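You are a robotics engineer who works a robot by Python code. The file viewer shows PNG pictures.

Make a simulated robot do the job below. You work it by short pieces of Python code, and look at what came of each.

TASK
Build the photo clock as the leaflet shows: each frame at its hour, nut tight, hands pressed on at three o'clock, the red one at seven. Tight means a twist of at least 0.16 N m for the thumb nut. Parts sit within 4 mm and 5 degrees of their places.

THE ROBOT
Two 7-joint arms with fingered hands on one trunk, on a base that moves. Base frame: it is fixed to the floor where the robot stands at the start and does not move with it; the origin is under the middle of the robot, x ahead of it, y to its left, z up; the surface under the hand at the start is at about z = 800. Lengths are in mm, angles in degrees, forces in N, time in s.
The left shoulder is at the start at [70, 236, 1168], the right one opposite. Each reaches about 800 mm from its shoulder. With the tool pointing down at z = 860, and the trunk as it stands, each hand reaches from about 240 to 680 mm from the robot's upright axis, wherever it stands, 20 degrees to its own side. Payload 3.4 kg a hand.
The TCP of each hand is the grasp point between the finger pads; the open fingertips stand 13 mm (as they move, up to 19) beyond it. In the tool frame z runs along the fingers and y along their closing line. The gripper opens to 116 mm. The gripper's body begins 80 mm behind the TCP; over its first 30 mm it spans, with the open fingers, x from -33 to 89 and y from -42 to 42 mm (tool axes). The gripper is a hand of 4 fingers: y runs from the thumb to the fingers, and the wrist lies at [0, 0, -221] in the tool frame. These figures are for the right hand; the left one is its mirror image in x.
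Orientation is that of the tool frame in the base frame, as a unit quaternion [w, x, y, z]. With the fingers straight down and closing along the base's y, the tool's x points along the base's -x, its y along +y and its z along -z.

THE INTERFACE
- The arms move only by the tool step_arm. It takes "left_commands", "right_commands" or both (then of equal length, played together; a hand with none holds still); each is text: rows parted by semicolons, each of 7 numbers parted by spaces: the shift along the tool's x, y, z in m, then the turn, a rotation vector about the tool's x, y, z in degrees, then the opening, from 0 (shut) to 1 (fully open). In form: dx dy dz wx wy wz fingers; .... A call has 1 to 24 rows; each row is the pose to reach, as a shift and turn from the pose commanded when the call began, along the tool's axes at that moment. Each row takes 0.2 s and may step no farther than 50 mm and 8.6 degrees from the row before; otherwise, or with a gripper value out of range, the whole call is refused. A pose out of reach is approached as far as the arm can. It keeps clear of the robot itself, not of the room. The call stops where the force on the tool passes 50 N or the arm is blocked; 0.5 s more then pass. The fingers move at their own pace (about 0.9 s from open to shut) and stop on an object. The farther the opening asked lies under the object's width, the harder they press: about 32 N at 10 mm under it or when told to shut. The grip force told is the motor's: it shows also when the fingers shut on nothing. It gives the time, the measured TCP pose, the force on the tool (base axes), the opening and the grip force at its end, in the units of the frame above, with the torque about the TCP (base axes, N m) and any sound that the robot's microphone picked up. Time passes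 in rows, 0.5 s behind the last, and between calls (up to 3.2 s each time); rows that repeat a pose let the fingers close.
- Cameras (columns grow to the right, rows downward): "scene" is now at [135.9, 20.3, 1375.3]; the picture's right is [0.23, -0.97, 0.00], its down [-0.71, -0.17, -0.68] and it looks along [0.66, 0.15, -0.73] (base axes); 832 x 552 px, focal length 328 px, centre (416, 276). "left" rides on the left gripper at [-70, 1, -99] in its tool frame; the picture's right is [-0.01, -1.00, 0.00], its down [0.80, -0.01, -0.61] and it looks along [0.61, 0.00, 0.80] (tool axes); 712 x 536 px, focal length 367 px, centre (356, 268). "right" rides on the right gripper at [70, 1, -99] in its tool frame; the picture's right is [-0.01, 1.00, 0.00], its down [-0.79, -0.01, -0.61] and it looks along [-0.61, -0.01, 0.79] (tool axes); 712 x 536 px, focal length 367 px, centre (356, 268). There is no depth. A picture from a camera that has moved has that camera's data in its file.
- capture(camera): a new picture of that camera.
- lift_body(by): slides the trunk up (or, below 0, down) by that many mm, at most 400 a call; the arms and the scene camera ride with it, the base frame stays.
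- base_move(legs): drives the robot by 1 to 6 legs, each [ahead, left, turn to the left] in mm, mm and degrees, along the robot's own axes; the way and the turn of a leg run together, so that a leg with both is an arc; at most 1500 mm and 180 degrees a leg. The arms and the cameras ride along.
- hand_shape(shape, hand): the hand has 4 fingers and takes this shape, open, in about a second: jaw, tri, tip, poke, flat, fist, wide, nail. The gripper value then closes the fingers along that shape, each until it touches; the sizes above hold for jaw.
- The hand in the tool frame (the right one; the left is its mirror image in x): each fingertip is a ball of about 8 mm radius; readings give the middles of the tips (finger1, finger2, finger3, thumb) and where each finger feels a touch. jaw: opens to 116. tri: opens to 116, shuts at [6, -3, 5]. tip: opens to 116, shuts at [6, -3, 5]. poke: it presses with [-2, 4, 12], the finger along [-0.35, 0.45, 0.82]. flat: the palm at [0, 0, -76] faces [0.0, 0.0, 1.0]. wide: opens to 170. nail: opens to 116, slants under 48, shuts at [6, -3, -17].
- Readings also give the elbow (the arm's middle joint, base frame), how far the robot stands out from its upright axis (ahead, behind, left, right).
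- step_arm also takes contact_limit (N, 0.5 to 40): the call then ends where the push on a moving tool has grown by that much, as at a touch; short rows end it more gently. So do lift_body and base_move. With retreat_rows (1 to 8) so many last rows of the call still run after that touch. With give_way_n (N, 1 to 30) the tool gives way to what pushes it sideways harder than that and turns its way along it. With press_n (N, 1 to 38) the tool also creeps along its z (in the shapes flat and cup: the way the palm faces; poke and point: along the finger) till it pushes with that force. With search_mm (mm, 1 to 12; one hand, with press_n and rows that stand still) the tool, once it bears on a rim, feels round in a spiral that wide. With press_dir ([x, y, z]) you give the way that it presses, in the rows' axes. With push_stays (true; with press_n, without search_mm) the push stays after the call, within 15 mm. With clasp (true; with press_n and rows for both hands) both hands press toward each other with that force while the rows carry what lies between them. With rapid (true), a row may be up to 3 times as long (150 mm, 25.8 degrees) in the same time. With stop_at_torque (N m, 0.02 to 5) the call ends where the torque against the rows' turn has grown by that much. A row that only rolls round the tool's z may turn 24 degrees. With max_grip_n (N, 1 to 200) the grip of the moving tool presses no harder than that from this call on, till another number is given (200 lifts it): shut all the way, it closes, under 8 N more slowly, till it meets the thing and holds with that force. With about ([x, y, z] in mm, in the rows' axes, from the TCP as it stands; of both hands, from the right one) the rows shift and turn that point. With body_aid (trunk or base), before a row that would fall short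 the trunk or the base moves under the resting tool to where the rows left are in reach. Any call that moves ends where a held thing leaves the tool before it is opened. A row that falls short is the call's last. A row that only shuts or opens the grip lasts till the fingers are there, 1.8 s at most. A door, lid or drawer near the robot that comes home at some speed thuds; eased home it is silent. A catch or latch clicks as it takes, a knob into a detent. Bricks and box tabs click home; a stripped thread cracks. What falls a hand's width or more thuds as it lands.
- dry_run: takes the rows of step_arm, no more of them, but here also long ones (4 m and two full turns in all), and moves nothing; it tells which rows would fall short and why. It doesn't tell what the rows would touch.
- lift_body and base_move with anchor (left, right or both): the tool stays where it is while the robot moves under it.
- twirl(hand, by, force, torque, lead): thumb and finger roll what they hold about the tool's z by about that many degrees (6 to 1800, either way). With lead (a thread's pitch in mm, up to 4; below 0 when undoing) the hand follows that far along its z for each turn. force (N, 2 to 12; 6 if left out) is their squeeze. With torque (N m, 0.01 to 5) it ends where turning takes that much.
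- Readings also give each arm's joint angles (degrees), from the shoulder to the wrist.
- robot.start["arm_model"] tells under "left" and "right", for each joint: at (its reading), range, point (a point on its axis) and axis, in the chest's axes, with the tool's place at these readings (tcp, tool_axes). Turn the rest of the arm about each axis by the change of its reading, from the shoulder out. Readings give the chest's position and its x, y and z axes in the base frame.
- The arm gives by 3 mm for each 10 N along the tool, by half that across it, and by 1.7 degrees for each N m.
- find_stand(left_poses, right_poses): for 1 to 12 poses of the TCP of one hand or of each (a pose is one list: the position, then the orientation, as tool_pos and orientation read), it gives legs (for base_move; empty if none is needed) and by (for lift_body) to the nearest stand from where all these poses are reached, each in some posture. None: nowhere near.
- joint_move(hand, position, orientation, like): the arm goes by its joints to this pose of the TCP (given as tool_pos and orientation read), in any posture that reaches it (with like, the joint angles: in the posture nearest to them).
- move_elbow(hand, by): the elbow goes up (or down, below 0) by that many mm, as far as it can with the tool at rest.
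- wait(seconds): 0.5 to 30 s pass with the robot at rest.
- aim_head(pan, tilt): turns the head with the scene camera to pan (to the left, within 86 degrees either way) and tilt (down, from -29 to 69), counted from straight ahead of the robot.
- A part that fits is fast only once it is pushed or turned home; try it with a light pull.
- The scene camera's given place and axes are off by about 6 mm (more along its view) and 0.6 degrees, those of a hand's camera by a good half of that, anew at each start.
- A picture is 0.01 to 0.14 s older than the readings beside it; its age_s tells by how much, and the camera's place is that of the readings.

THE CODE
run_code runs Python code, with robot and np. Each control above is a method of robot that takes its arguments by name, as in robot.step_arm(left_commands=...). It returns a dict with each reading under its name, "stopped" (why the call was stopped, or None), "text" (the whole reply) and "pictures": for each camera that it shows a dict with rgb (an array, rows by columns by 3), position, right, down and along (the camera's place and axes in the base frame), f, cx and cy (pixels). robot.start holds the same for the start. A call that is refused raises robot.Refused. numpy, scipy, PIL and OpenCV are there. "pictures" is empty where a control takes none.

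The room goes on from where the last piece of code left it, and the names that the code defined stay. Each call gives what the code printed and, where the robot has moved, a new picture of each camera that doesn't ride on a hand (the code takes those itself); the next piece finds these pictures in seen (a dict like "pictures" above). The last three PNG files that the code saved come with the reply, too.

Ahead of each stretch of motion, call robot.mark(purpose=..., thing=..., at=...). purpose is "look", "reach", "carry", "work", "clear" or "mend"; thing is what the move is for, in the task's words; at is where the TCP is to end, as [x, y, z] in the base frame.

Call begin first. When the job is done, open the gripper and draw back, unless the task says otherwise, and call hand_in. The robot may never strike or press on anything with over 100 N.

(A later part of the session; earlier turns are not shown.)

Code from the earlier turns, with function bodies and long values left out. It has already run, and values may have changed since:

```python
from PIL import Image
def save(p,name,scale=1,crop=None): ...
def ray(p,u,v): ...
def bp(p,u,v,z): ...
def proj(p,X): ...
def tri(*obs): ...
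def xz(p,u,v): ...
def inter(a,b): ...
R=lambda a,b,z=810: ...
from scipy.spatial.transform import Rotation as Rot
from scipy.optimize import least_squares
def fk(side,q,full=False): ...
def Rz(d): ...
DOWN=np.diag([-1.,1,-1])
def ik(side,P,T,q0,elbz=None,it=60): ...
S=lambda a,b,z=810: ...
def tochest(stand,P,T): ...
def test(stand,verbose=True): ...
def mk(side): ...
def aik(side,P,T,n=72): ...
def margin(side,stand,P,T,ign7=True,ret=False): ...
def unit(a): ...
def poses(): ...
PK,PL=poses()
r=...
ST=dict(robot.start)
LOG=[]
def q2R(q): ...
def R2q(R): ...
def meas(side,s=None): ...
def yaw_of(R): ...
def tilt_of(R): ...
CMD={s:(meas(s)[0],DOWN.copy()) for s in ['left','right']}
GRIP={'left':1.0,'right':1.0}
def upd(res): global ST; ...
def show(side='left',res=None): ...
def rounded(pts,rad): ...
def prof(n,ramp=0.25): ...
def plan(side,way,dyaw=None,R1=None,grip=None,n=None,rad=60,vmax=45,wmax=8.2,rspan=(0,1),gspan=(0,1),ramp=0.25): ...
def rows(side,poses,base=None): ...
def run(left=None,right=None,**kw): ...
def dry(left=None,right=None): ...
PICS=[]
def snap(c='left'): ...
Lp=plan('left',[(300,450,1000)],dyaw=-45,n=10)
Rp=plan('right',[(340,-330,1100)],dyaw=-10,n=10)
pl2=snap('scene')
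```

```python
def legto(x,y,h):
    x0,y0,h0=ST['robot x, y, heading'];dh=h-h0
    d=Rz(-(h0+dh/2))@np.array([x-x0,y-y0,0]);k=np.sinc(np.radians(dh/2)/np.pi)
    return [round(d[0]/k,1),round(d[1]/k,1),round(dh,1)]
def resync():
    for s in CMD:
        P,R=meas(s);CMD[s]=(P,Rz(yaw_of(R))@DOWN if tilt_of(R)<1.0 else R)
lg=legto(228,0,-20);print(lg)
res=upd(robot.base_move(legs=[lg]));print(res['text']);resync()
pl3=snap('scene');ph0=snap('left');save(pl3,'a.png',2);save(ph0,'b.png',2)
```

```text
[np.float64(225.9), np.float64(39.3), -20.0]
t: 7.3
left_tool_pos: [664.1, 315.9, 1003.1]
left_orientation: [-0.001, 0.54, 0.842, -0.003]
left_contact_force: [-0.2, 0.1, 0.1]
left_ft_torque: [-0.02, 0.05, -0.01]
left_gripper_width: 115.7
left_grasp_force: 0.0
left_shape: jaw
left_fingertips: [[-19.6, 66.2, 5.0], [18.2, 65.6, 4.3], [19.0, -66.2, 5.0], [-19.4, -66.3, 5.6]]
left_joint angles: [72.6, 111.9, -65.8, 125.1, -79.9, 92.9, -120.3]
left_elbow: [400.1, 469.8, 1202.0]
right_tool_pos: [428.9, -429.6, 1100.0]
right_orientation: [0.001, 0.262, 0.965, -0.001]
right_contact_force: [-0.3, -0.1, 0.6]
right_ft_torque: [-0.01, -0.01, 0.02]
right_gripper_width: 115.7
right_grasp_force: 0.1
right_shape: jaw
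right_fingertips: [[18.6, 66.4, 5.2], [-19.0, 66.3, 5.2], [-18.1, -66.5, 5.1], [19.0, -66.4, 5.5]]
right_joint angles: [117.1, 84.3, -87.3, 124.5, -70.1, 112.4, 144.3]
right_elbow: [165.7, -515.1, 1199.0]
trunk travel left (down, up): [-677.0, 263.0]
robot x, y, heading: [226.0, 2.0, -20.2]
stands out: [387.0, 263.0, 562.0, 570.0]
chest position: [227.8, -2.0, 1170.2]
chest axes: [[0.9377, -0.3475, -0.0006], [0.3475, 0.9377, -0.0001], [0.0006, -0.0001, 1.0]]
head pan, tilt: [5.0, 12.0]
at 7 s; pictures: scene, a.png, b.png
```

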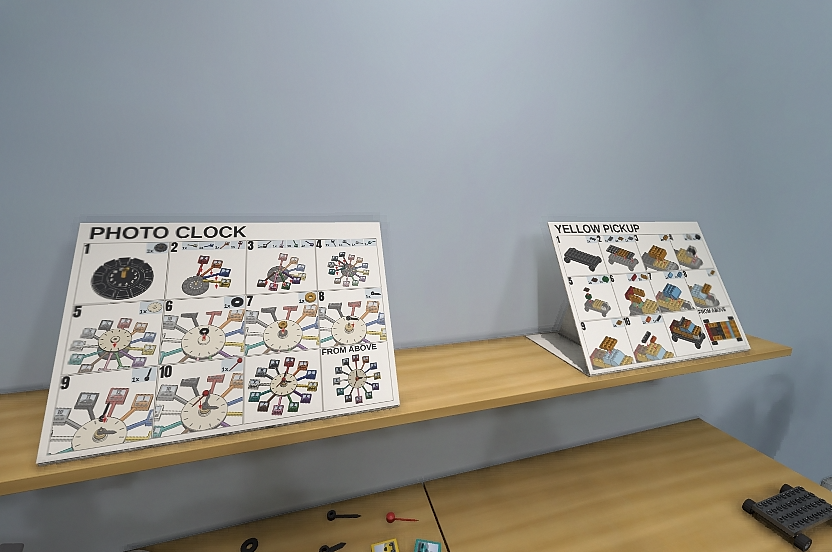

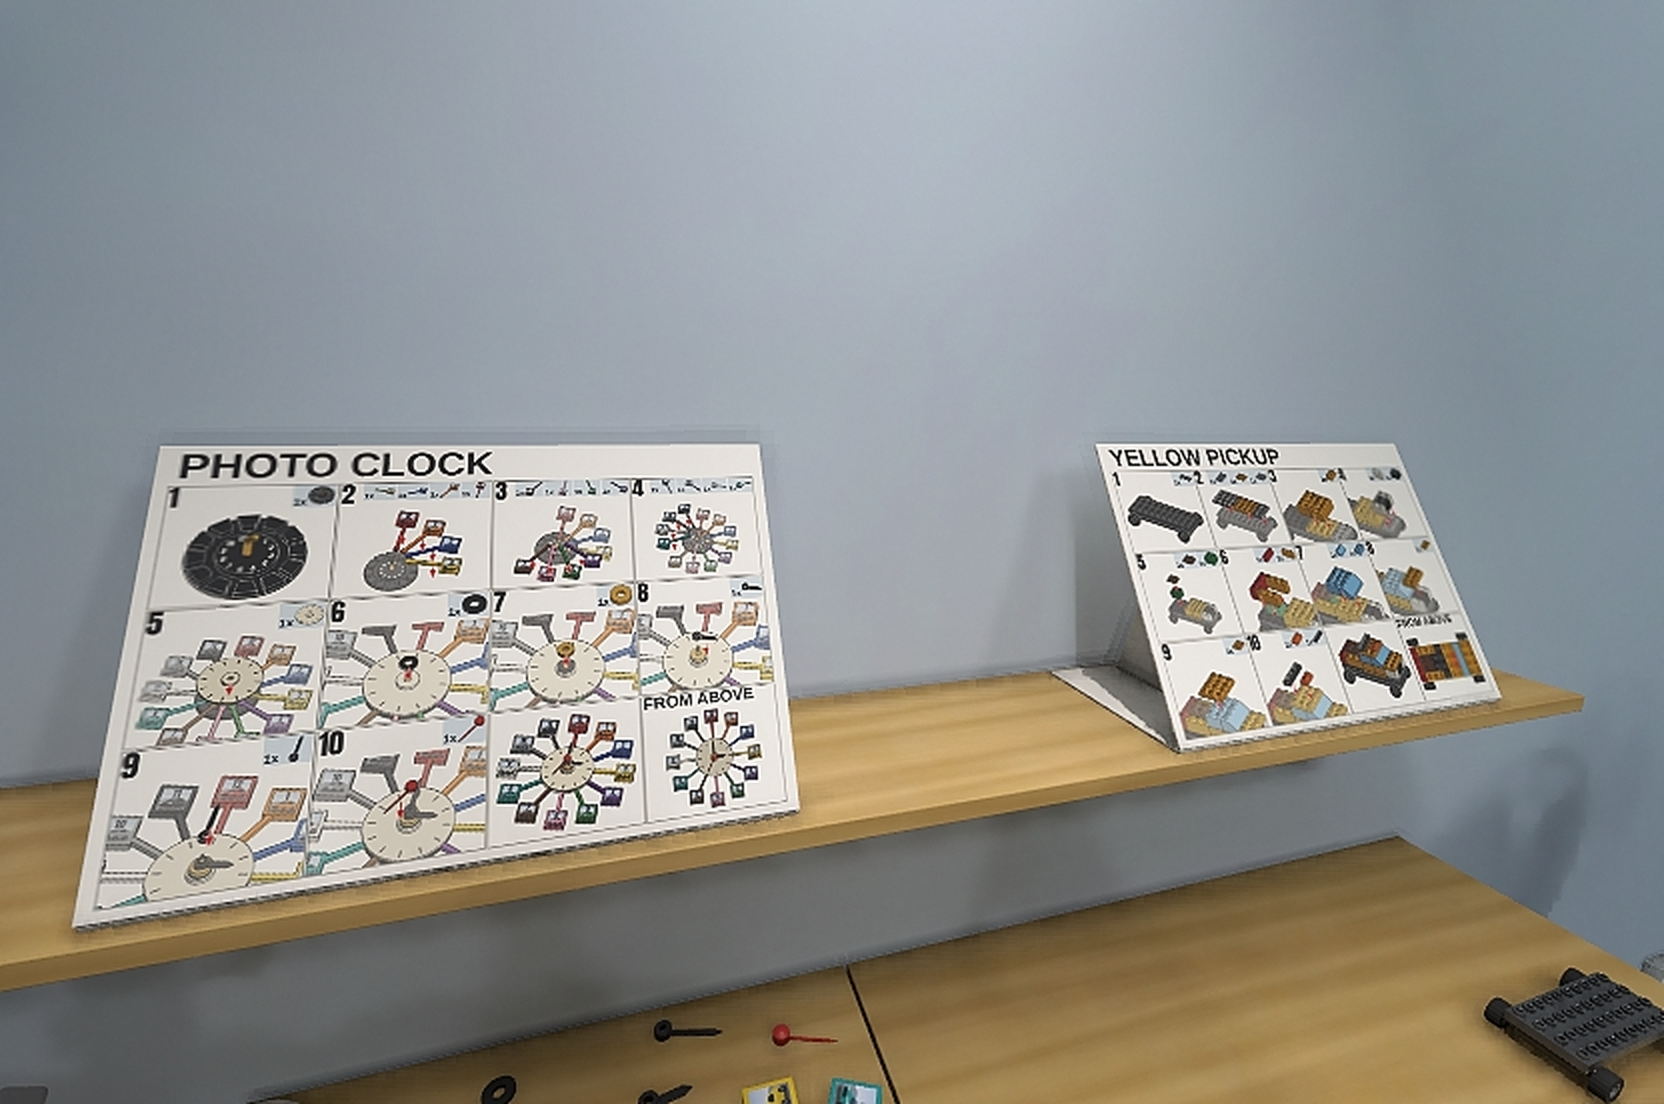

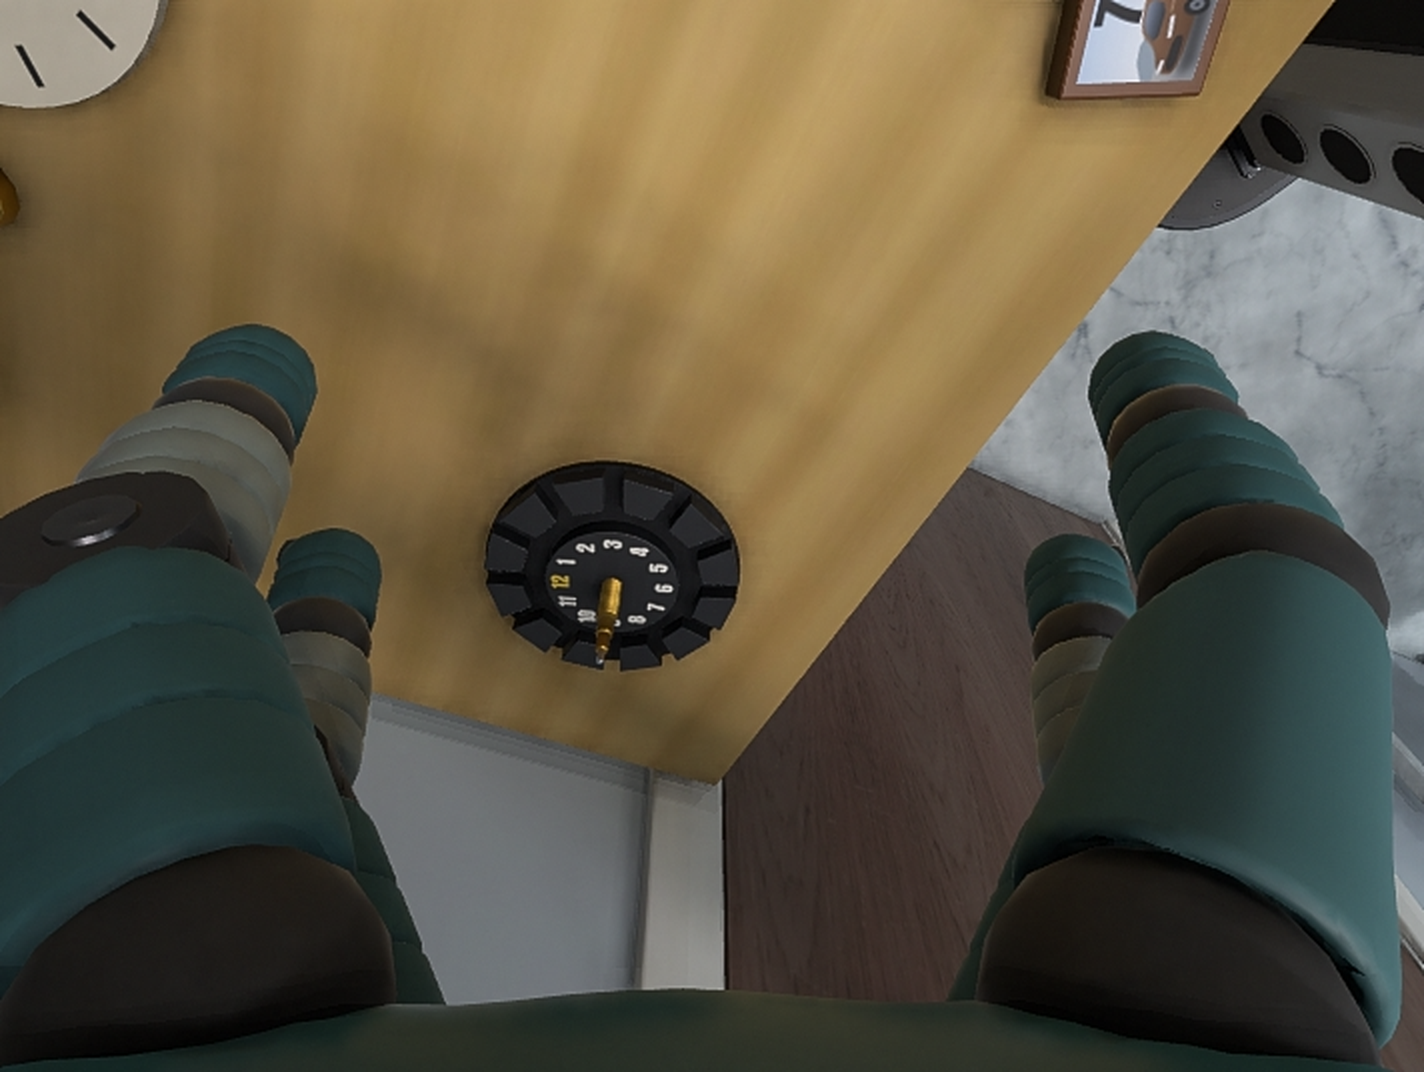

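```python
import cv2
def ortho(p,c,z,half=90,s=6,yaw=0,name=None,grid=10):
    """top view on the plane z around c; up = +x turned by yaw, left = +y"""
    n=int(2*half*s);a=(np.arange(n)+.5)/s-half
    V,U=np.meshgrid(a,a,indexing='ij');R=Rz(yaw)
    X=np.stack([-V,-U,0*V],-1)@R.T+[c[0],c[1],z]
    uv=proj(p,X.reshape(-1,3)).reshape(n,n,2).astype(np.float32)
    im=cv2.remap(p['rgb'],uv[...,0]-.5,uv[...,1]-.5,cv2.INTER_CUBIC)
    if name:
        o=im.copy()
        if grid:
            for g in np.arange(-(half//grid)*grid,half+1,grid):
                k=int(round((half+g)*s))
                cv2.line(o,(k,0),(k,12),(255,255,255),1);cv2.line(o,(0,k),(12,k),(255,255,255),1)
                cv2.putText(o,str(int(-g)),(k-10,24),0,.4,(255,255,255),1);cv2.putText(o,str(int(-g)),(14,k+4),0,.4,(255,255,255),1)
        Image.fromarray(o).save(name)
    return im
def gam(im,g=0.55): return (255*(np.asarray(im)/255.)**g).astype(np.uint8)
save(gam(ph0['rgb']),'a.png',9,(230,220,385,345))
ph0g=dict(ph0,rgb=gam(ph0['rgb']))
_=ortho(ph0g,(632,515),814,name='b.png')
print('leaflet BL',tri((pl2,305+57/7,205+958/7),(pl3,72/2,925/2)),'BR',tri((pl2,305+1442/7,205+1008/7),(pl3,800/2,809/2)))
print('YP BL',tri((pl2,687,358),(pl3,1183/2,750/2)))
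print('table BR',tri((pl2,525.5,435),(pl3,846/2,966/2)))
print('upper',inter(xz(pl2,420,347+4),xz(pl3,900/2,798/2)),'lower',inter(xz(pl2,420,361),xz(pl3,900/2,818/2)))
save(pl2,'c.png',8,(400,310,560,380))
```

```text
leaflet BL (array([ 802.6,  293.2, 1143.1]), [0.4049241142288464, 0.7894468535211161]) BR (array([ 810. , -137.6, 1138.9]), [1.2217054968996581, 1.5944561693612842])
YP BL (array([ 795.7, -476.8, 1143. ]), [2.2527867473814407, 2.3417236020506396])
table BR (array([1010.9, -237.1,  782.5]), [0.36249615806257784, 0.38774431003361987])
upper [ 843.3 1111.2] lower [ 867.5 1074.4]
at 7 s; pictures: a.png, b.png, c.png
```

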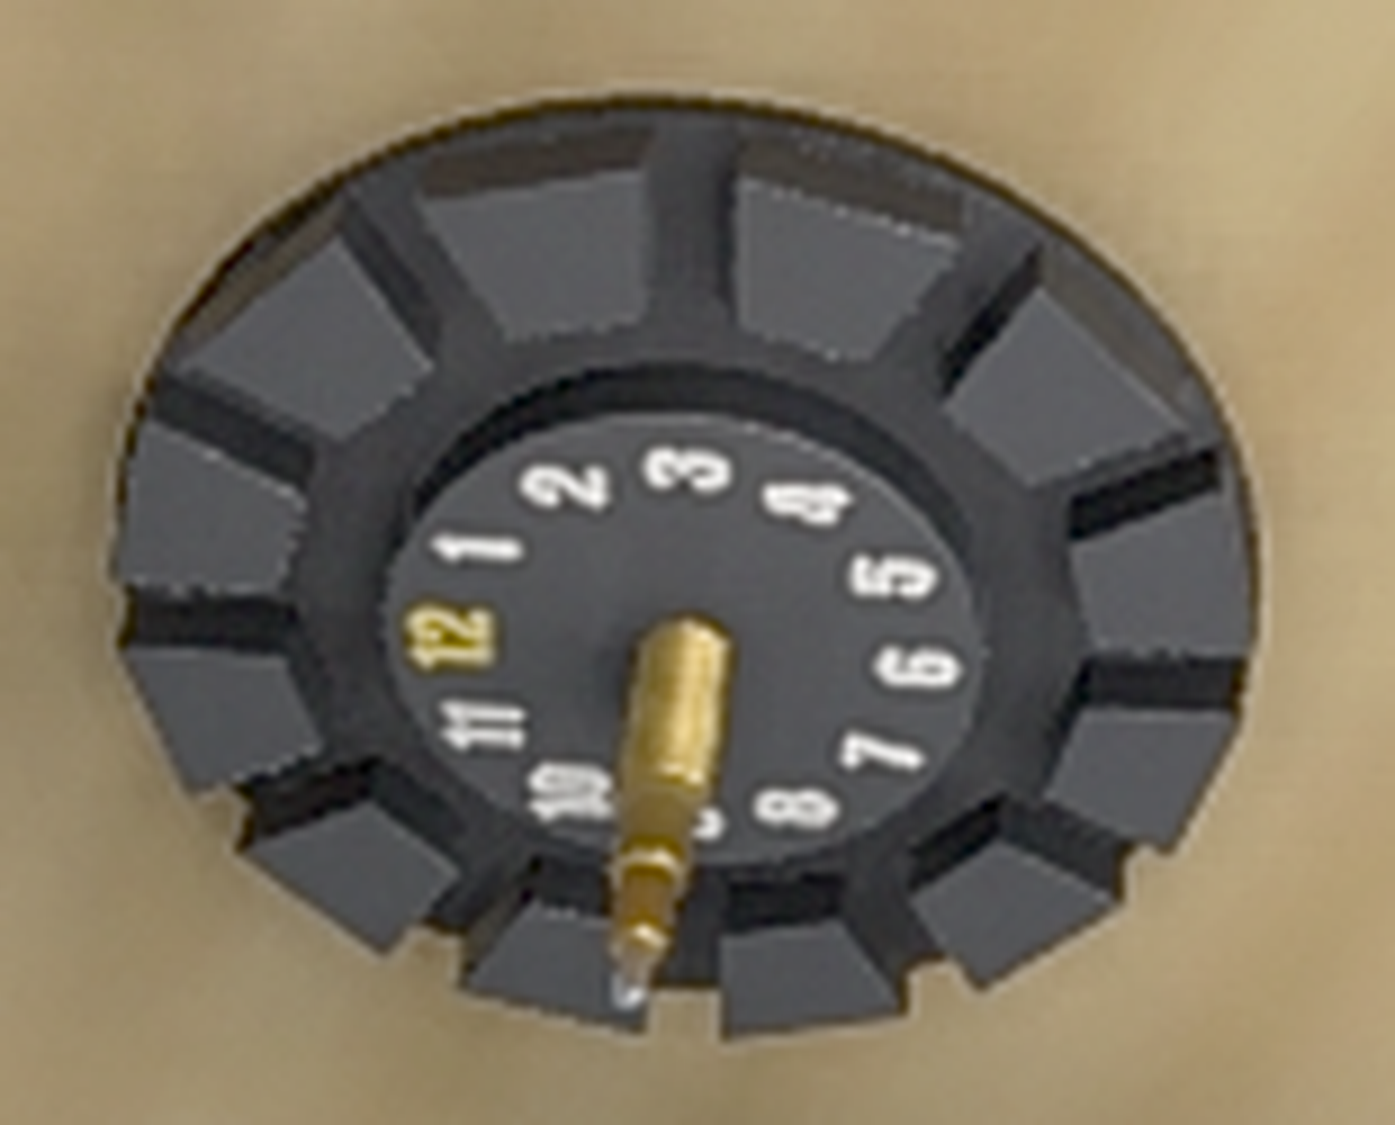

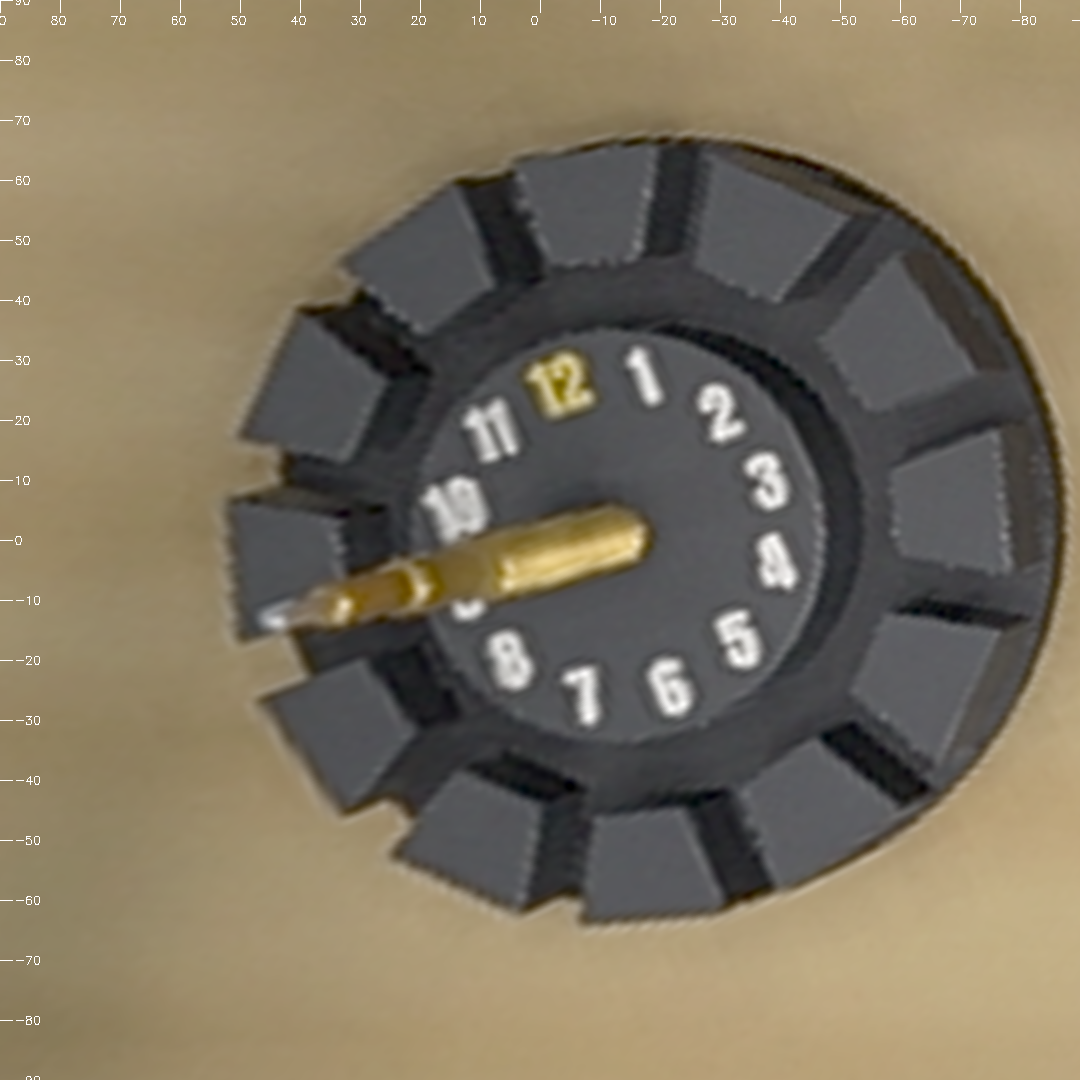

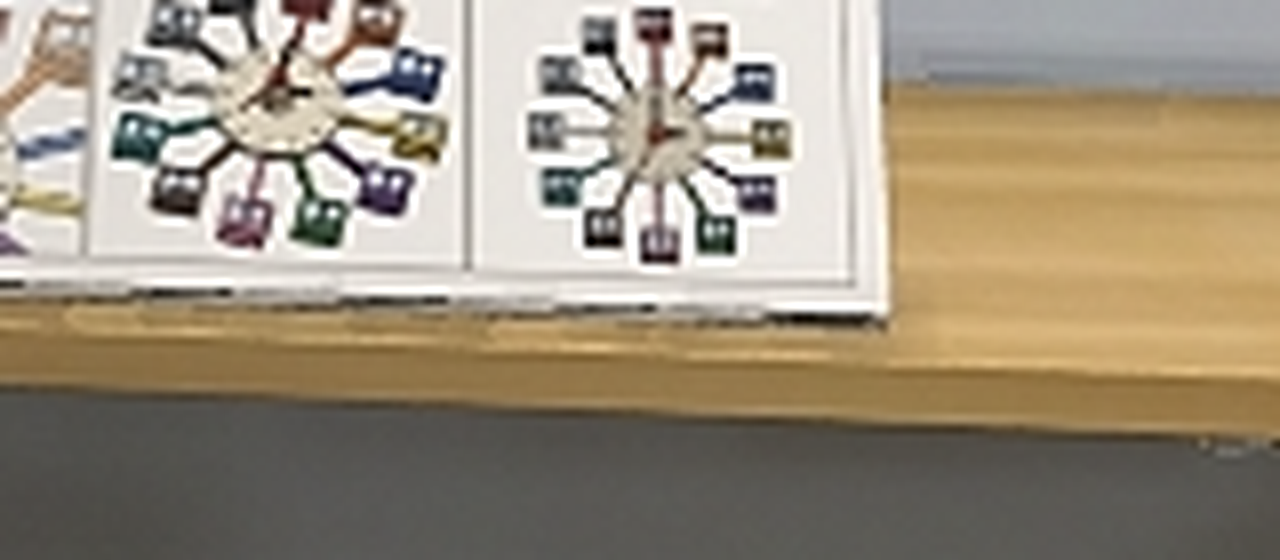

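```python
print('table FL',tri((ph0,718/2,785/2),(p_scene,362/2,571/2)))
print('brown c1',tri((ph0,1203/2,94/2),(p_right,985/1.5,46/1.5)),'c2',tri((ph0,1060/2,99/2),(p_right,985/1.5,118/1.5)))
print('shaft base',tri((ph0,230+688/9,220+648/9),(p_scene,220+382/8,170+678/8)),'tip',tri((ph0,230+630/9,220+995/9),(p_scene,220+324/8,170+540/8)))
robot.mark(purpose="reach",thing="frame 12",at=[603,-188,870])
upd(robot.lift_body(by=-40));upd(robot.aim_head(pan=35,tilt=58));resync();show()
Lp=plan('left',[(630,-130,930),(605,-190,880)],dyaw=-5-yaw_of(CMD['left'][1]),grip=0.3,rad=80)
print(len(Lp),dry(Lp))
```

```text
table FL (array([497.7, 660.8, 801.8]), [2.557719174153652, 1.6490168658357878])
brown c1 (array([529. , 210.7, 812.6]), [0.9465003057319455, 0.9157381910334528]) c2 (array([571. , 232.4, 810.4]), [0.9501833145320494, 0.8166011357343622])
shaft base (array([630.8, 512.4, 808.5]), [4.331337854961097, 1.9894007602681922]) tip (array([631.4, 512. , 863.9]), [4.699344173952721, 1.9978672924003884])
t 10.1 stopped: None | pos [665.4 315.7 960.8] yaw -65.35 tilt 0.36 F [-0.6, 0.9, -0.3] T [0.0, -0.02, -0.04] w 115.7 g 0.1
   q [72.6, 111.9, -66.0, 125.1, -80.0, 92.8, -120.3] elbow [403.5, 466.0, 1165.0] chest [228.8, -1.3, 1130.0] tips [[-19.6, 66.2, 5.0], [18.2, 65.6, 4.3], [19.0, -66.2, 5.0], [-19.4, -66.3, 5.6]]
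14 every row is in reach
left fingertips at the last pose, as now bent (base frame): [[628.0, -126.0, 877.0], [591.0, -123.0, 877.0], [579.0, -254.0, 878.0], [617.0, -258.0, 877.0]]
at 10 s; pictures: scene
```

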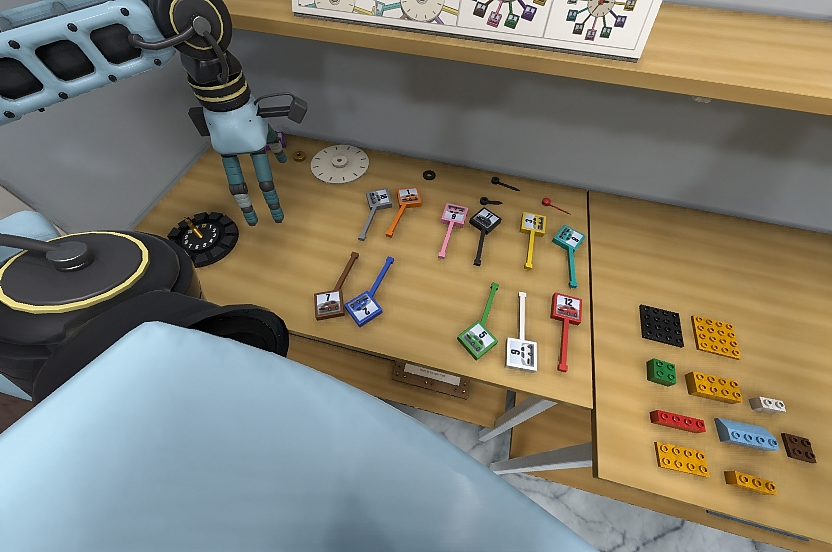

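```python
ps1=snap('scene');ph1=snap('left')
Lp=plan('left',[(630,-140,930),(607,-196,872)],dyaw=-3-yaw_of(CMD['left'][1]),grip=0.3,rad=80)
run(Lp);show();p=snap();save(p,'a.png',2);_=ortho(p,(607,-196),811,name='b.png')
```

```text
t 14.4 stopped: None | pos [ 605.5 -195.6  875.1] yaw -3.21 tilt 0.41 F [-0.4, -0.5, -0.8] T [0.0, -0.01, -0.04] w 34.2 g 0.1
   q [76.8, 7.5, -81.7, 88.5, -103.0, 96.0, 6.6] elbow [630.7, 109.1, 1074.3] chest [230.3, -4.2, 1129.8] tips [[-19.0, 25.0, 4.8], [19.6, 25.1, 4.7], [18.5, -25.4, 5.4], [-18.7, -25.4, 4.7]]
    {"left joints allow a turn about the tool's z of": [180.0, -170.0]}
at 14 s; pictures: scene, a.png, b.png
```

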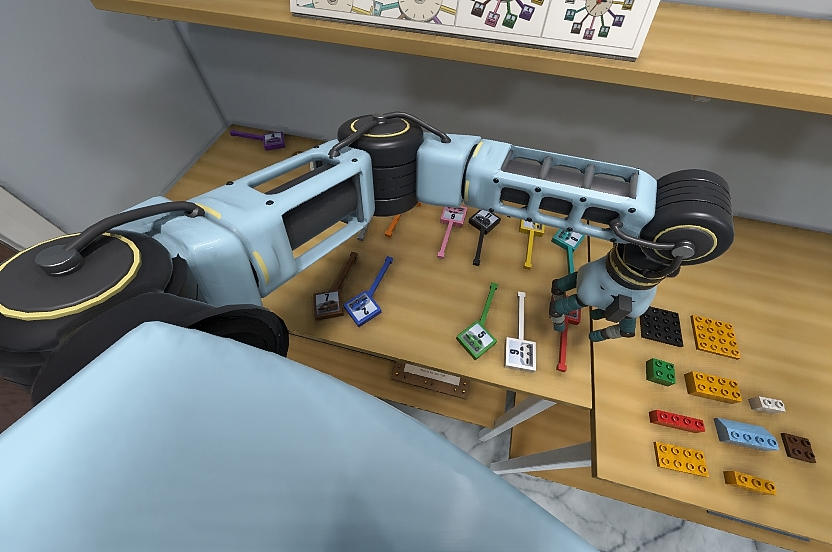

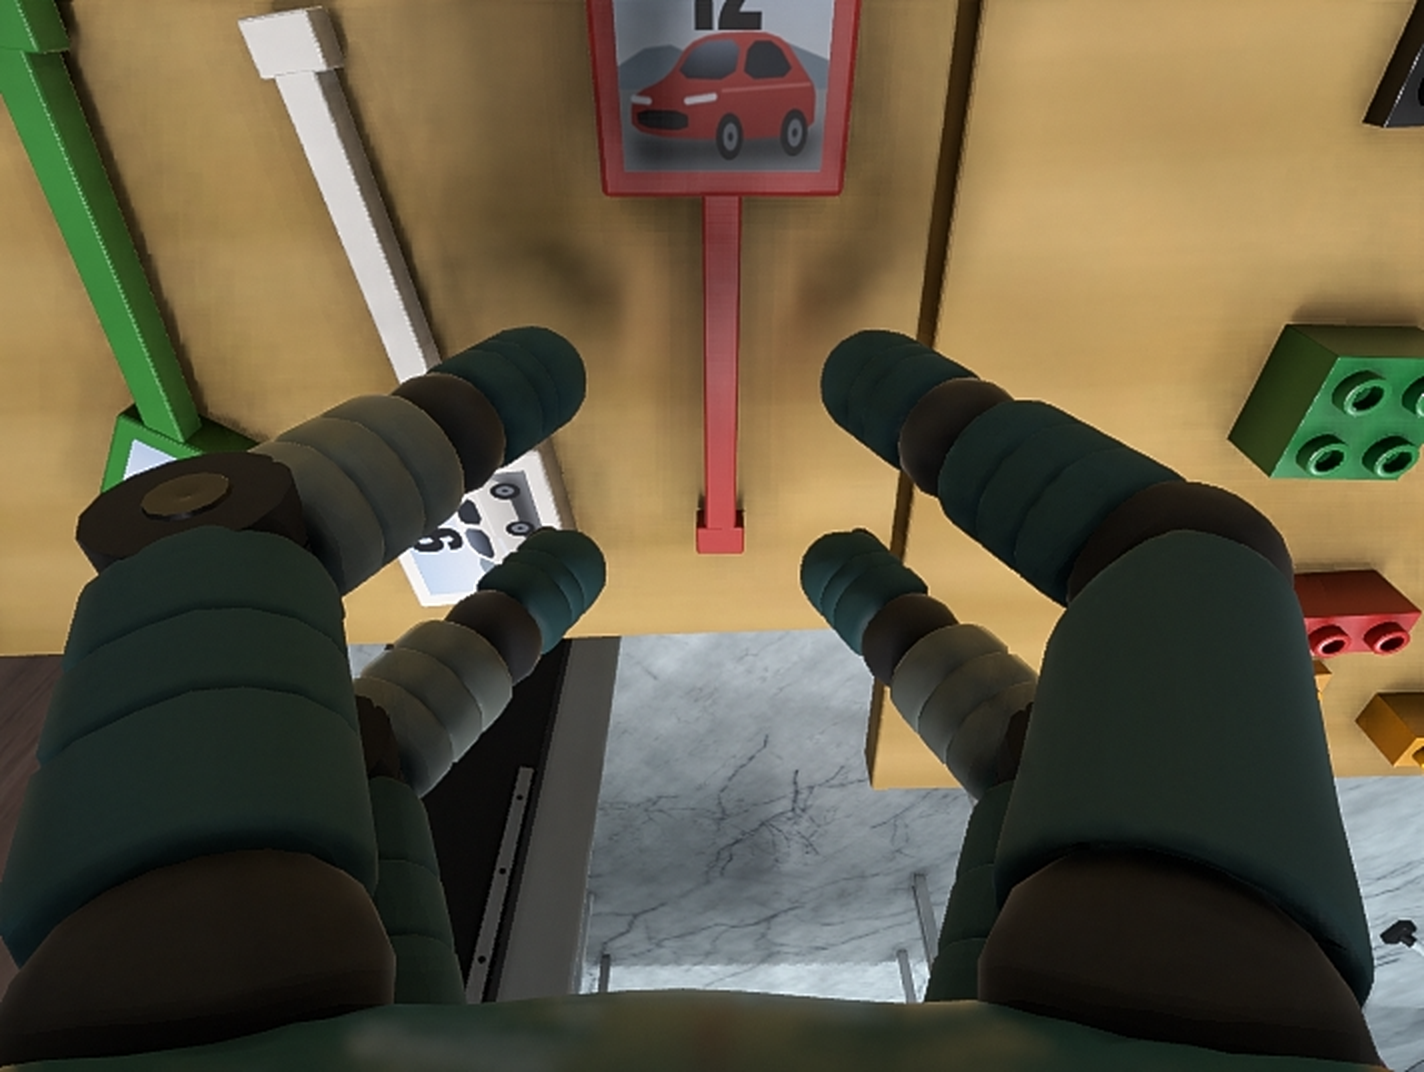

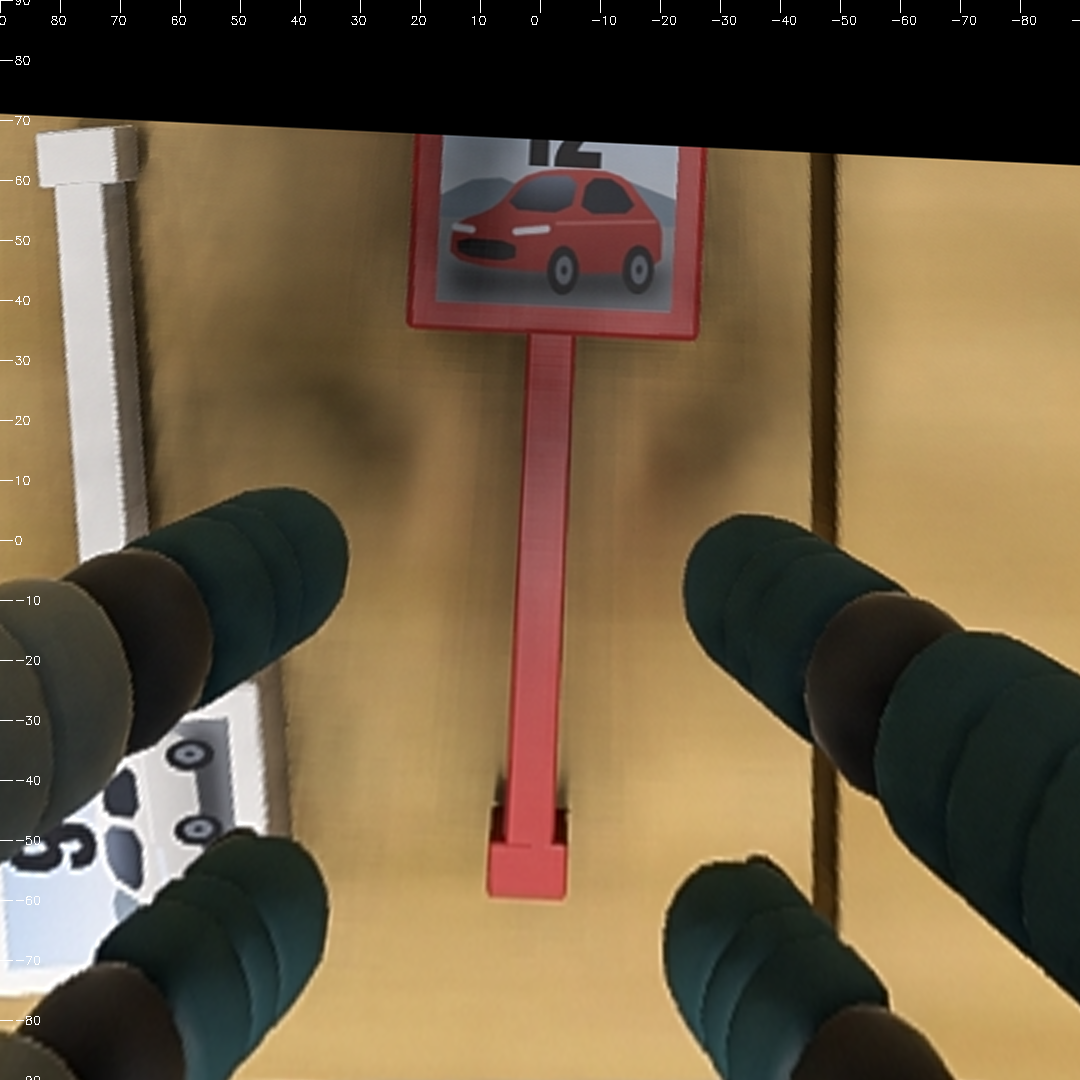

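```python
from scipy.ndimage import map_coordinates, gaussian_filter
def camrel(p):
    P,R=p['tool'];C=np.c_[p['right'],p['down'],p['along']]
    return R.T@(p['position']-P),R.T@C
for q in PICS:
    if q['cam']=='left': t,C=camrel(q);print(q['id'],np.round(t,2),np.round(C.T,4).tolist())
CAL={'left':np.zeros(6),'right':np.zeros(6),'scene':np.zeros(6)}
def cal(p,c=None):
    """picture with corrected camera: c = shift (mm) and turn (deg) in the camera's axes"""
    c=CAL[p['cam']] if c is None else c
    q=dict(p);o=p.get('raw') or (np.array(p['position'],float),np.c_[p['right'],p['down'],p['along']])
    U,_,Vt=np.linalg.svd(o[1]);C=U@Vt
    q['raw']=o;q['position']=o[0]+C@c[:3];C2=C@Rot.from_rotvec(np.radians(c[3:6])).as_matrix()
    q['right'],q['down'],q['along']=C2.T;return q
def prep(p):
    if 'lin' not in p: p['lin']=np.stack([gaussian_filter((p['rgb'][...,i]/255.)**0.7*255,0.6) for i in range(3)],-1)
    return p['lin']
def edgefind(p,uv,nrm,w=4,minq=4):
    """strongest colour edge along nrm near uv (pixel-corner coordinates); returns points, strengths"""
    I=prep(p);s=np.arange(-w-1,w+1.01,0.25);tg=np.c_[-nrm[:,1],nrm[:,0]];acc=0
    for o in (-1,0,1):
        X=uv[:,None,:]+nrm[:,None,:]*s[None,:,None]+tg[:,None,:]*o*0.8-0.5
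        acc=acc+np.stack([map_coordinates(I[...,i],[X[...,1],X[...,0]],order=1,mode='nearest') for i in range(3)],-1)/3
    g=np.linalg.norm(acc[:,4:]-acc[:,:-4],axis=-1);ss=s[2:-2];i=np.argmax(g[:,2:-2],1)+2;k=np.arange(len(uv))
    a,b,c=g[k,i-2],g[k,i],g[k,i+2];d=np.clip(0.5*(a-c)/np.minimum(a-2*b+c,-1e-6),-1,1)*0.5
    ok=(b>minq)&(b>=a)&(b>=c)&(uv[:,0]>3)&(uv[:,1]>3)&(uv[:,0]<I.shape[1]-3)&(uv[:,1]<I.shape[0]-3)
    return uv+nrm*(ss[i]+d)[:,None],np.where(ok,b,0)
p1=PICS[-1];P,R=p1['tool']
im=cv2.resize(gam(p1['rgb'],.6),None,fx=4,fy=4,interpolation=cv2.INTER_CUBIC)
def ballring(p,Cw,rho,n=60):
    d=Cw-p['position'];D=np.linalg.norm(d);d=d/D;a=np.cross(d,p['down']);a/=np.linalg.norm(a);b=np.cross(d,a);th=np.linspace(0,2*np.pi,n,endpoint=False)
    al=np.arcsin(rho/D);return proj(p,p['position']+100*(d*np.cos(al)+np.sin(al)*(np.outer(np.cos(th),a)+np.outer(np.sin(th),b))))
for t in p1['tips']:
    for u,v in ballring(p1,P+R@t,8): cv2.circle(im,(int(u*4),int(v*4)),1,(255,0,0),-1)
Image.fromarray(im[560:1400,800:2000]).save('a.png')
```

```text
2 [-70.    0.6 -97.7] [[-0.0093, -1.0, 0.0015], [0.7925, -0.0084, -0.6099], [0.6098, -0.0044, 0.7926]]
4 [-70.5  -0.2 -97.8] [[-0.008, -0.9999, -0.0004], [0.7934, -0.0061, -0.6087], [0.6087, -0.0052, 0.7934]]
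5 [-72.3   2.  -97.3] [[-0.0081, -0.9999, -0.0019], [0.7938, -0.0052, -0.6082], [0.6081, -0.0064, 0.7938]]
at 14 s; pictures: a.png
```

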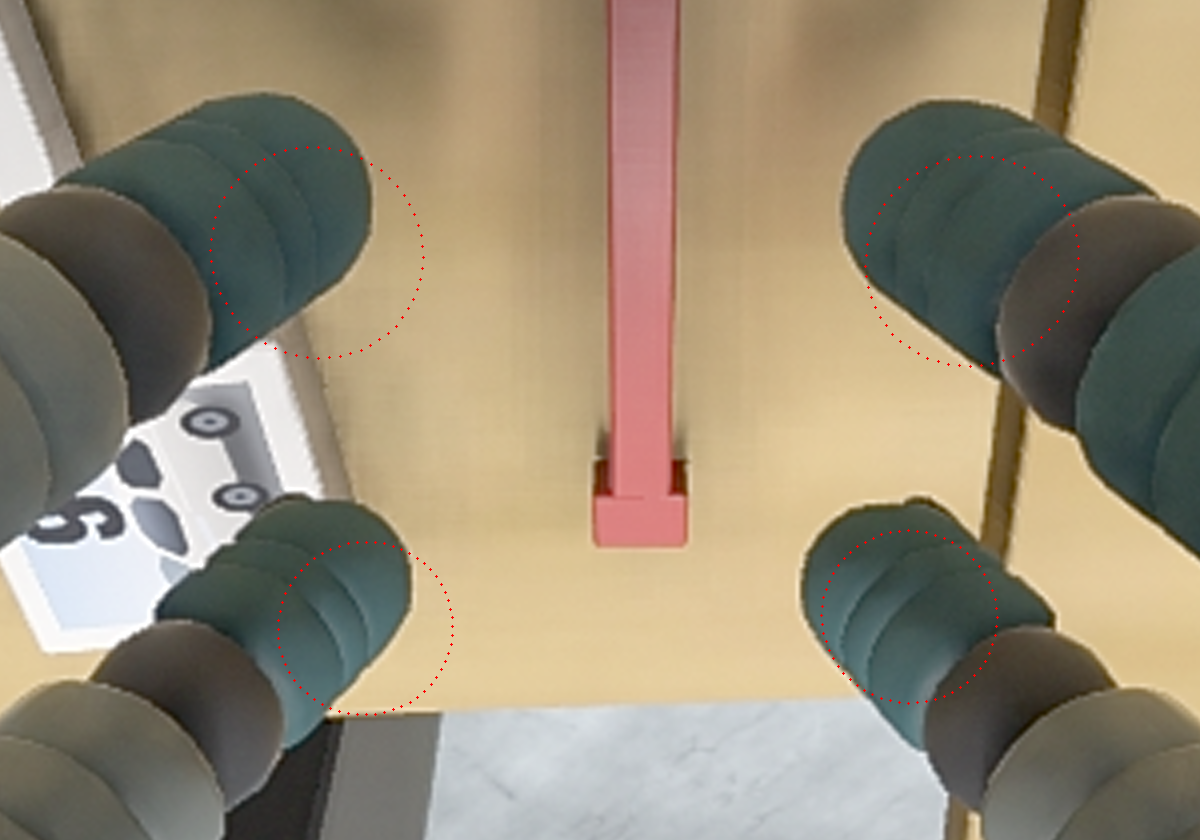

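```python
np.set_printoptions(precision=2,suppress=True,linewidth=170)
for q in PICS:
    print(q['id'],q['cam'],q['position'],np.round(q['along'],4).tolist(),np.round(q['right'],4).tolist(),q.get('tool',[0])[0])
for i in range(2):
    c=robot.capture(camera='left');print(c['text'],c['taken'],c['pictures']['left']['position'],np.round(c['pictures']['left']['along'],4).tolist())
print(seen['scene']['position'])
for s in LOG: print(s['t'],s['right_tool_pos'],s['right_orientation'],s['right_joint angles'],s['robot x, y, heading'])
c=robot.capture(camera='right')['pictures']['right'];print(c['position'],c['along']);save(c,'a.png',1.5)
print(robot.start['text'])
```

```text
0 scene [ 150.1    8.8 1434.7] [0.9742, 0.085, -0.2091] [0.087, -0.9962, 0.0001] 0
1 scene [ 371.   -44.9 1434.8] [0.9431, -0.2588, -0.2086] [-0.2646, -0.9644, 0.0001] 0
2 left [ 694.3  252.9 1100.9] [-0.2623, 0.5492, -0.7935] [-0.9049, -0.4256, 0.0046] [ 664.1  315.9 1003.1]
3 scene [ 345.8   -0.6 1322.6] [0.5107, 0.1346, -0.8491] [0.2541, -0.9672, -0.0005] 0
4 left [ 695.1  251.9 1058.7] [-0.2625, 0.5479, -0.7943] [-0.9054, -0.4243, 0.0065] [665.4 315.7 960.8]
5 left [ 678.4 -198.   972. ] [-0.6122, 0.0309, -0.7901] [-0.0479, -0.9988, -0.002] [ 605.5 -195.6  875.1]
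taken  [ 678.4 -198.   972. ] [-0.6122, 0.0309, -0.7901]
taken  [ 678.4 -198.   972. ] [-0.6122, 0.0309, -0.7901]
[ 346.5   -3.3 1322.5]
4.8 [337.9, -332.4, 1100.5] [0.002, 0.087, 0.996, -0.002] [117.1, 84.3, -87.3, 124.5, -70.1, 112.4, 144.3] [-0.1, 0.5, 0.0]
7.3 [428.9, -429.6, 1100.0] [0.001, 0.262, 0.965, -0.001] [117.1, 84.3, -87.3, 124.5, -70.1, 112.4, 144.3] [226.0, 2.0, -20.2]
8.5 [430.1, -427.6, 1060.4] [0.001, 0.262, 0.965, -0.001] [118.2, 84.2, -88.4, 124.5, -70.1, 112.3, 144.3] [226.0, 2.1, -20.2]
10.1 [430.4, -427.7, 1059.9] [0.001, 0.262, 0.965, -0.001] [118.1, 84.2, -88.5, 124.5, -70.1, 112.2, 144.3] [226.0, 2.1, -20.2]
14.4 [428.8, -429.9, 1060.2] [0.001, 0.262, 0.965, 0.0] [118.3, 84.3, -88.4, 124.8, -69.9, 112.3, 144.5] [226.0, 2.1, -20.2]
[ 368.2 -394.  1158.8] [ 0.52 -0.31 -0.79]
t: 0.0
left_tool_pos: [463.4, 277.0, 1063.4]
left_orientation: [0.0, 0.0, 1.0, -0.001]
left_contact_force: [0.5, 0.2, 0.1]
left_ft_torque: [-0.02, -0.01, 0.0]
left_gripper_width: 115.7
left_grasp_force: 0.1
left_shape: jaw
left_fingertips: [[-19.6, 66.2, 5.0], [18.2, 65.6, 4.3], [19.0, -66.2, 5.0], [-19.4, -66.3, 5.6]]
left_joint angles: [81.4, 55.8, -58.0, 101.7, -89.9, 115.2, -45.4]
left_elbow: [242.0, 449.3, 1160.3]
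right_tool_pos: [565.1, -75.6, 1131.5]
right_orientation: [-0.001, 0.0, 1.0, -0.001]
right_contact_force: [0.9, 0.3, 0.0]
right_ft_torque: [-0.02, 0.02, 0.01]
right_gripper_width: 115.7
right_grasp_force: 0.0
right_shape: jaw
right_fingertips: [[18.6, 66.4, 5.2], [-19.0, 66.3, 5.2], [-18.1, -66.5, 5.1], [19.0, -66.4, 5.5]]
right_joint angles: [102.5, 8.0, -72.0, 49.7, -93.2, 113.0, 133.0]
right_elbow: [340.4, -248.4, 1239.1]
trunk travel left (down, up): [-675.0, 265.0]
robot x, y, heading: [-0.1, 0.5, 0.0]
stands out: [615.0, 263.0, 524.0, 321.0]
chest position: [2.9, 0.4, 1167.8]
chest axes: [[1.0, 0.0, -0.0032], [0.0, 1.0, -0.0009], [0.0032, 0.0009, 1.0]]
head pan, tilt: [13.2, 47.0]
at 14 s; pictures: a.png
```

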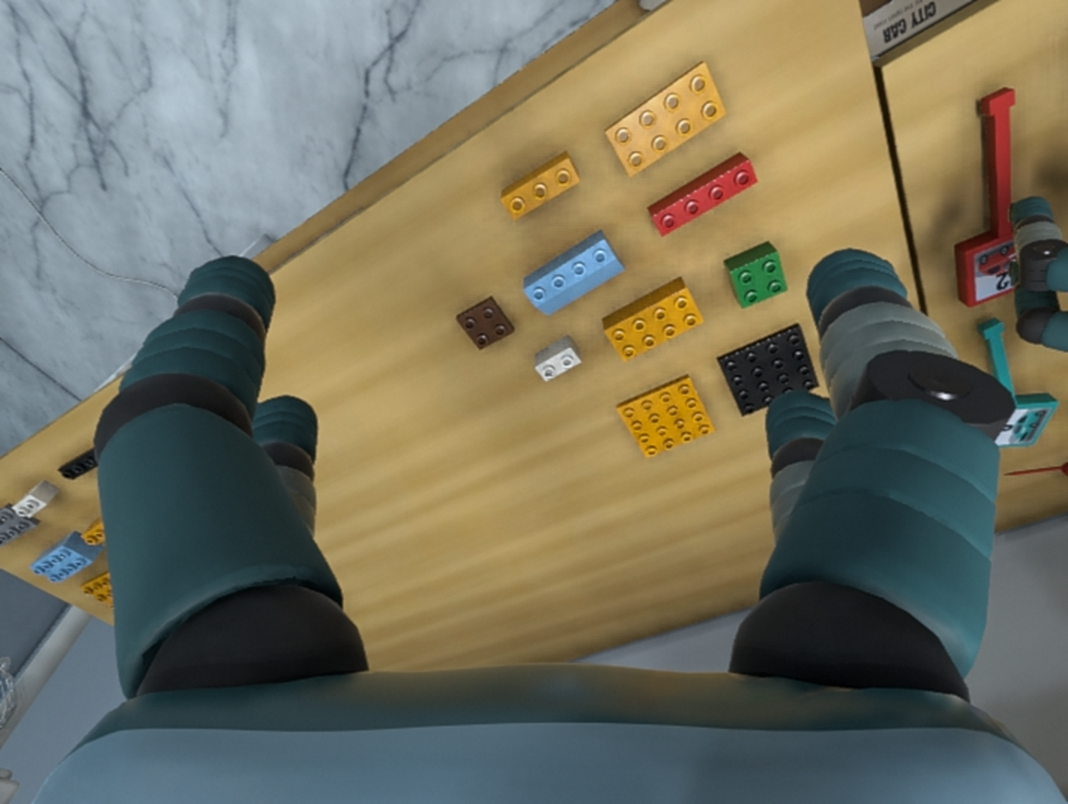

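```python
def orth(C): U,_,Vt=np.linalg.svd(C);return U@Vt
M0={'left':(np.array([-70.2,0.9,-98.5]),orth(np.c_[[-0.0085,-1,0],[0.7933,-0.0066,-0.609],[0.609,-0.0053,0.7933]]))}
def tool_from_cam(p):
    o=p.get('raw') or (np.array(p['position'],float),np.c_[p['right'],p['down'],p['along']])
    t,C=M0[p['cam']];R=orth(o[1])@C.T;return o[0]-R@t,R
def intool(p,c=None):
    """the picture with its camera in the tool frame"""
    t,C=M0[p['cam']];q=dict(p);q['raw']=(t,C);return cal(q,c)
for q in PICS:
    if q['cam']=='left':
        prep(q);P,R=tool_from_cam(q);print(q['id'],P,yaw_of(R),tilt_of(R),q['tool'][0])
def tipobs(p,c,w):
    q=intool(p,c);out=[]
    for t in p['tips']:
        ring=ballring(q,t,8,48);cen=ring.mean(0);n=ring-cen;n/=np.linalg.norm(n,axis=1)[:,None]
        ang=np.degrees(np.arctan2(-n[:,1],n[:,0]*np.sign(t[1])))
        lo,hi=(-35,60) if abs(t[1])<40 else (0,70)
        m=(ang>lo)&(ang<hi)
        e,s=edgefind(p,ring[m],n[m],w,12);out.append((t,e[s>0]))
    return out
def tipres(x,obs):
    r=[]
    for p,o in obs:
        q=intool(p,x[:6])
        for t,e in o:
            d=t-q['position'];D=np.linalg.norm(d)
            for u,v in e: r.append(D*np.sin(np.arccos(ray(q,u,v)[1]@d/D))-x[6])
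    return np.r_[r,x[:3]/3*.5,x[3:6]/.35*.5,(x[6]-8)*1]
x=np.r_[np.zeros(6),8]
for w in (12,6,3):
    obs=[(p,tipobs(p,x[:6],w)) for p in (PICS[2],PICS[5])]
    s=least_squares(tipres,x,args=(obs,),loss='soft_l1',f_scale=.3);x=s.x;print(x,np.std(s.fun[:-7]),len(s.fun))
q=intool(PICS[5],x[:6]);print(q['position'])
ims=[]
for p,o in obs:
    im=cv2.resize(gam(p['rgb'],.6),None,fx=3,fy=3,interpolation=cv2.INTER_CUBIC);q=intool(p,x[:6])
    for t,e in o:
        for u,v in ballring(q,t,x[6]): cv2.circle(im,(int(u*3),int(v*3)),1,(255,0,0),-1)
        for u,v in e: cv2.circle(im,(int(u*3),int(v*3)),1,(255,255,0),-1)
    ims.append(im[450:1000,200:1950])
Image.fromarray(np.vstack(ims)).save('a.png');xt=x.copy()
```

```text
2 [ 663.76  316.08 1002.38] -65.29676931382697 0.2578953048649885 [ 664.1  315.9 1003.1]
4 [664.53 314.91 960.08] -65.37583298760637 0.38268854703029526 [665.4 315.7 960.8]
5 [ 607.77 -194.71  873.86] -3.2319551571333056 0.3147792015459097 [ 605.5 -195.6  875.1]
[ 2.18  0.54  4.55 -0.05 -0.15 -0.18  7.77] 0.1882557054781476 96
[ 2.22 -0.04  4.61 -0.28 -0.17 -0.09  7.78] 0.25203577990212367 97
[ 2.23 -0.03  4.58 -0.28 -0.17 -0.09  7.77] 0.2526241825370602 97
[-67.45  -1.35 -94.84]
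at 14 s; pictures: a.png
```

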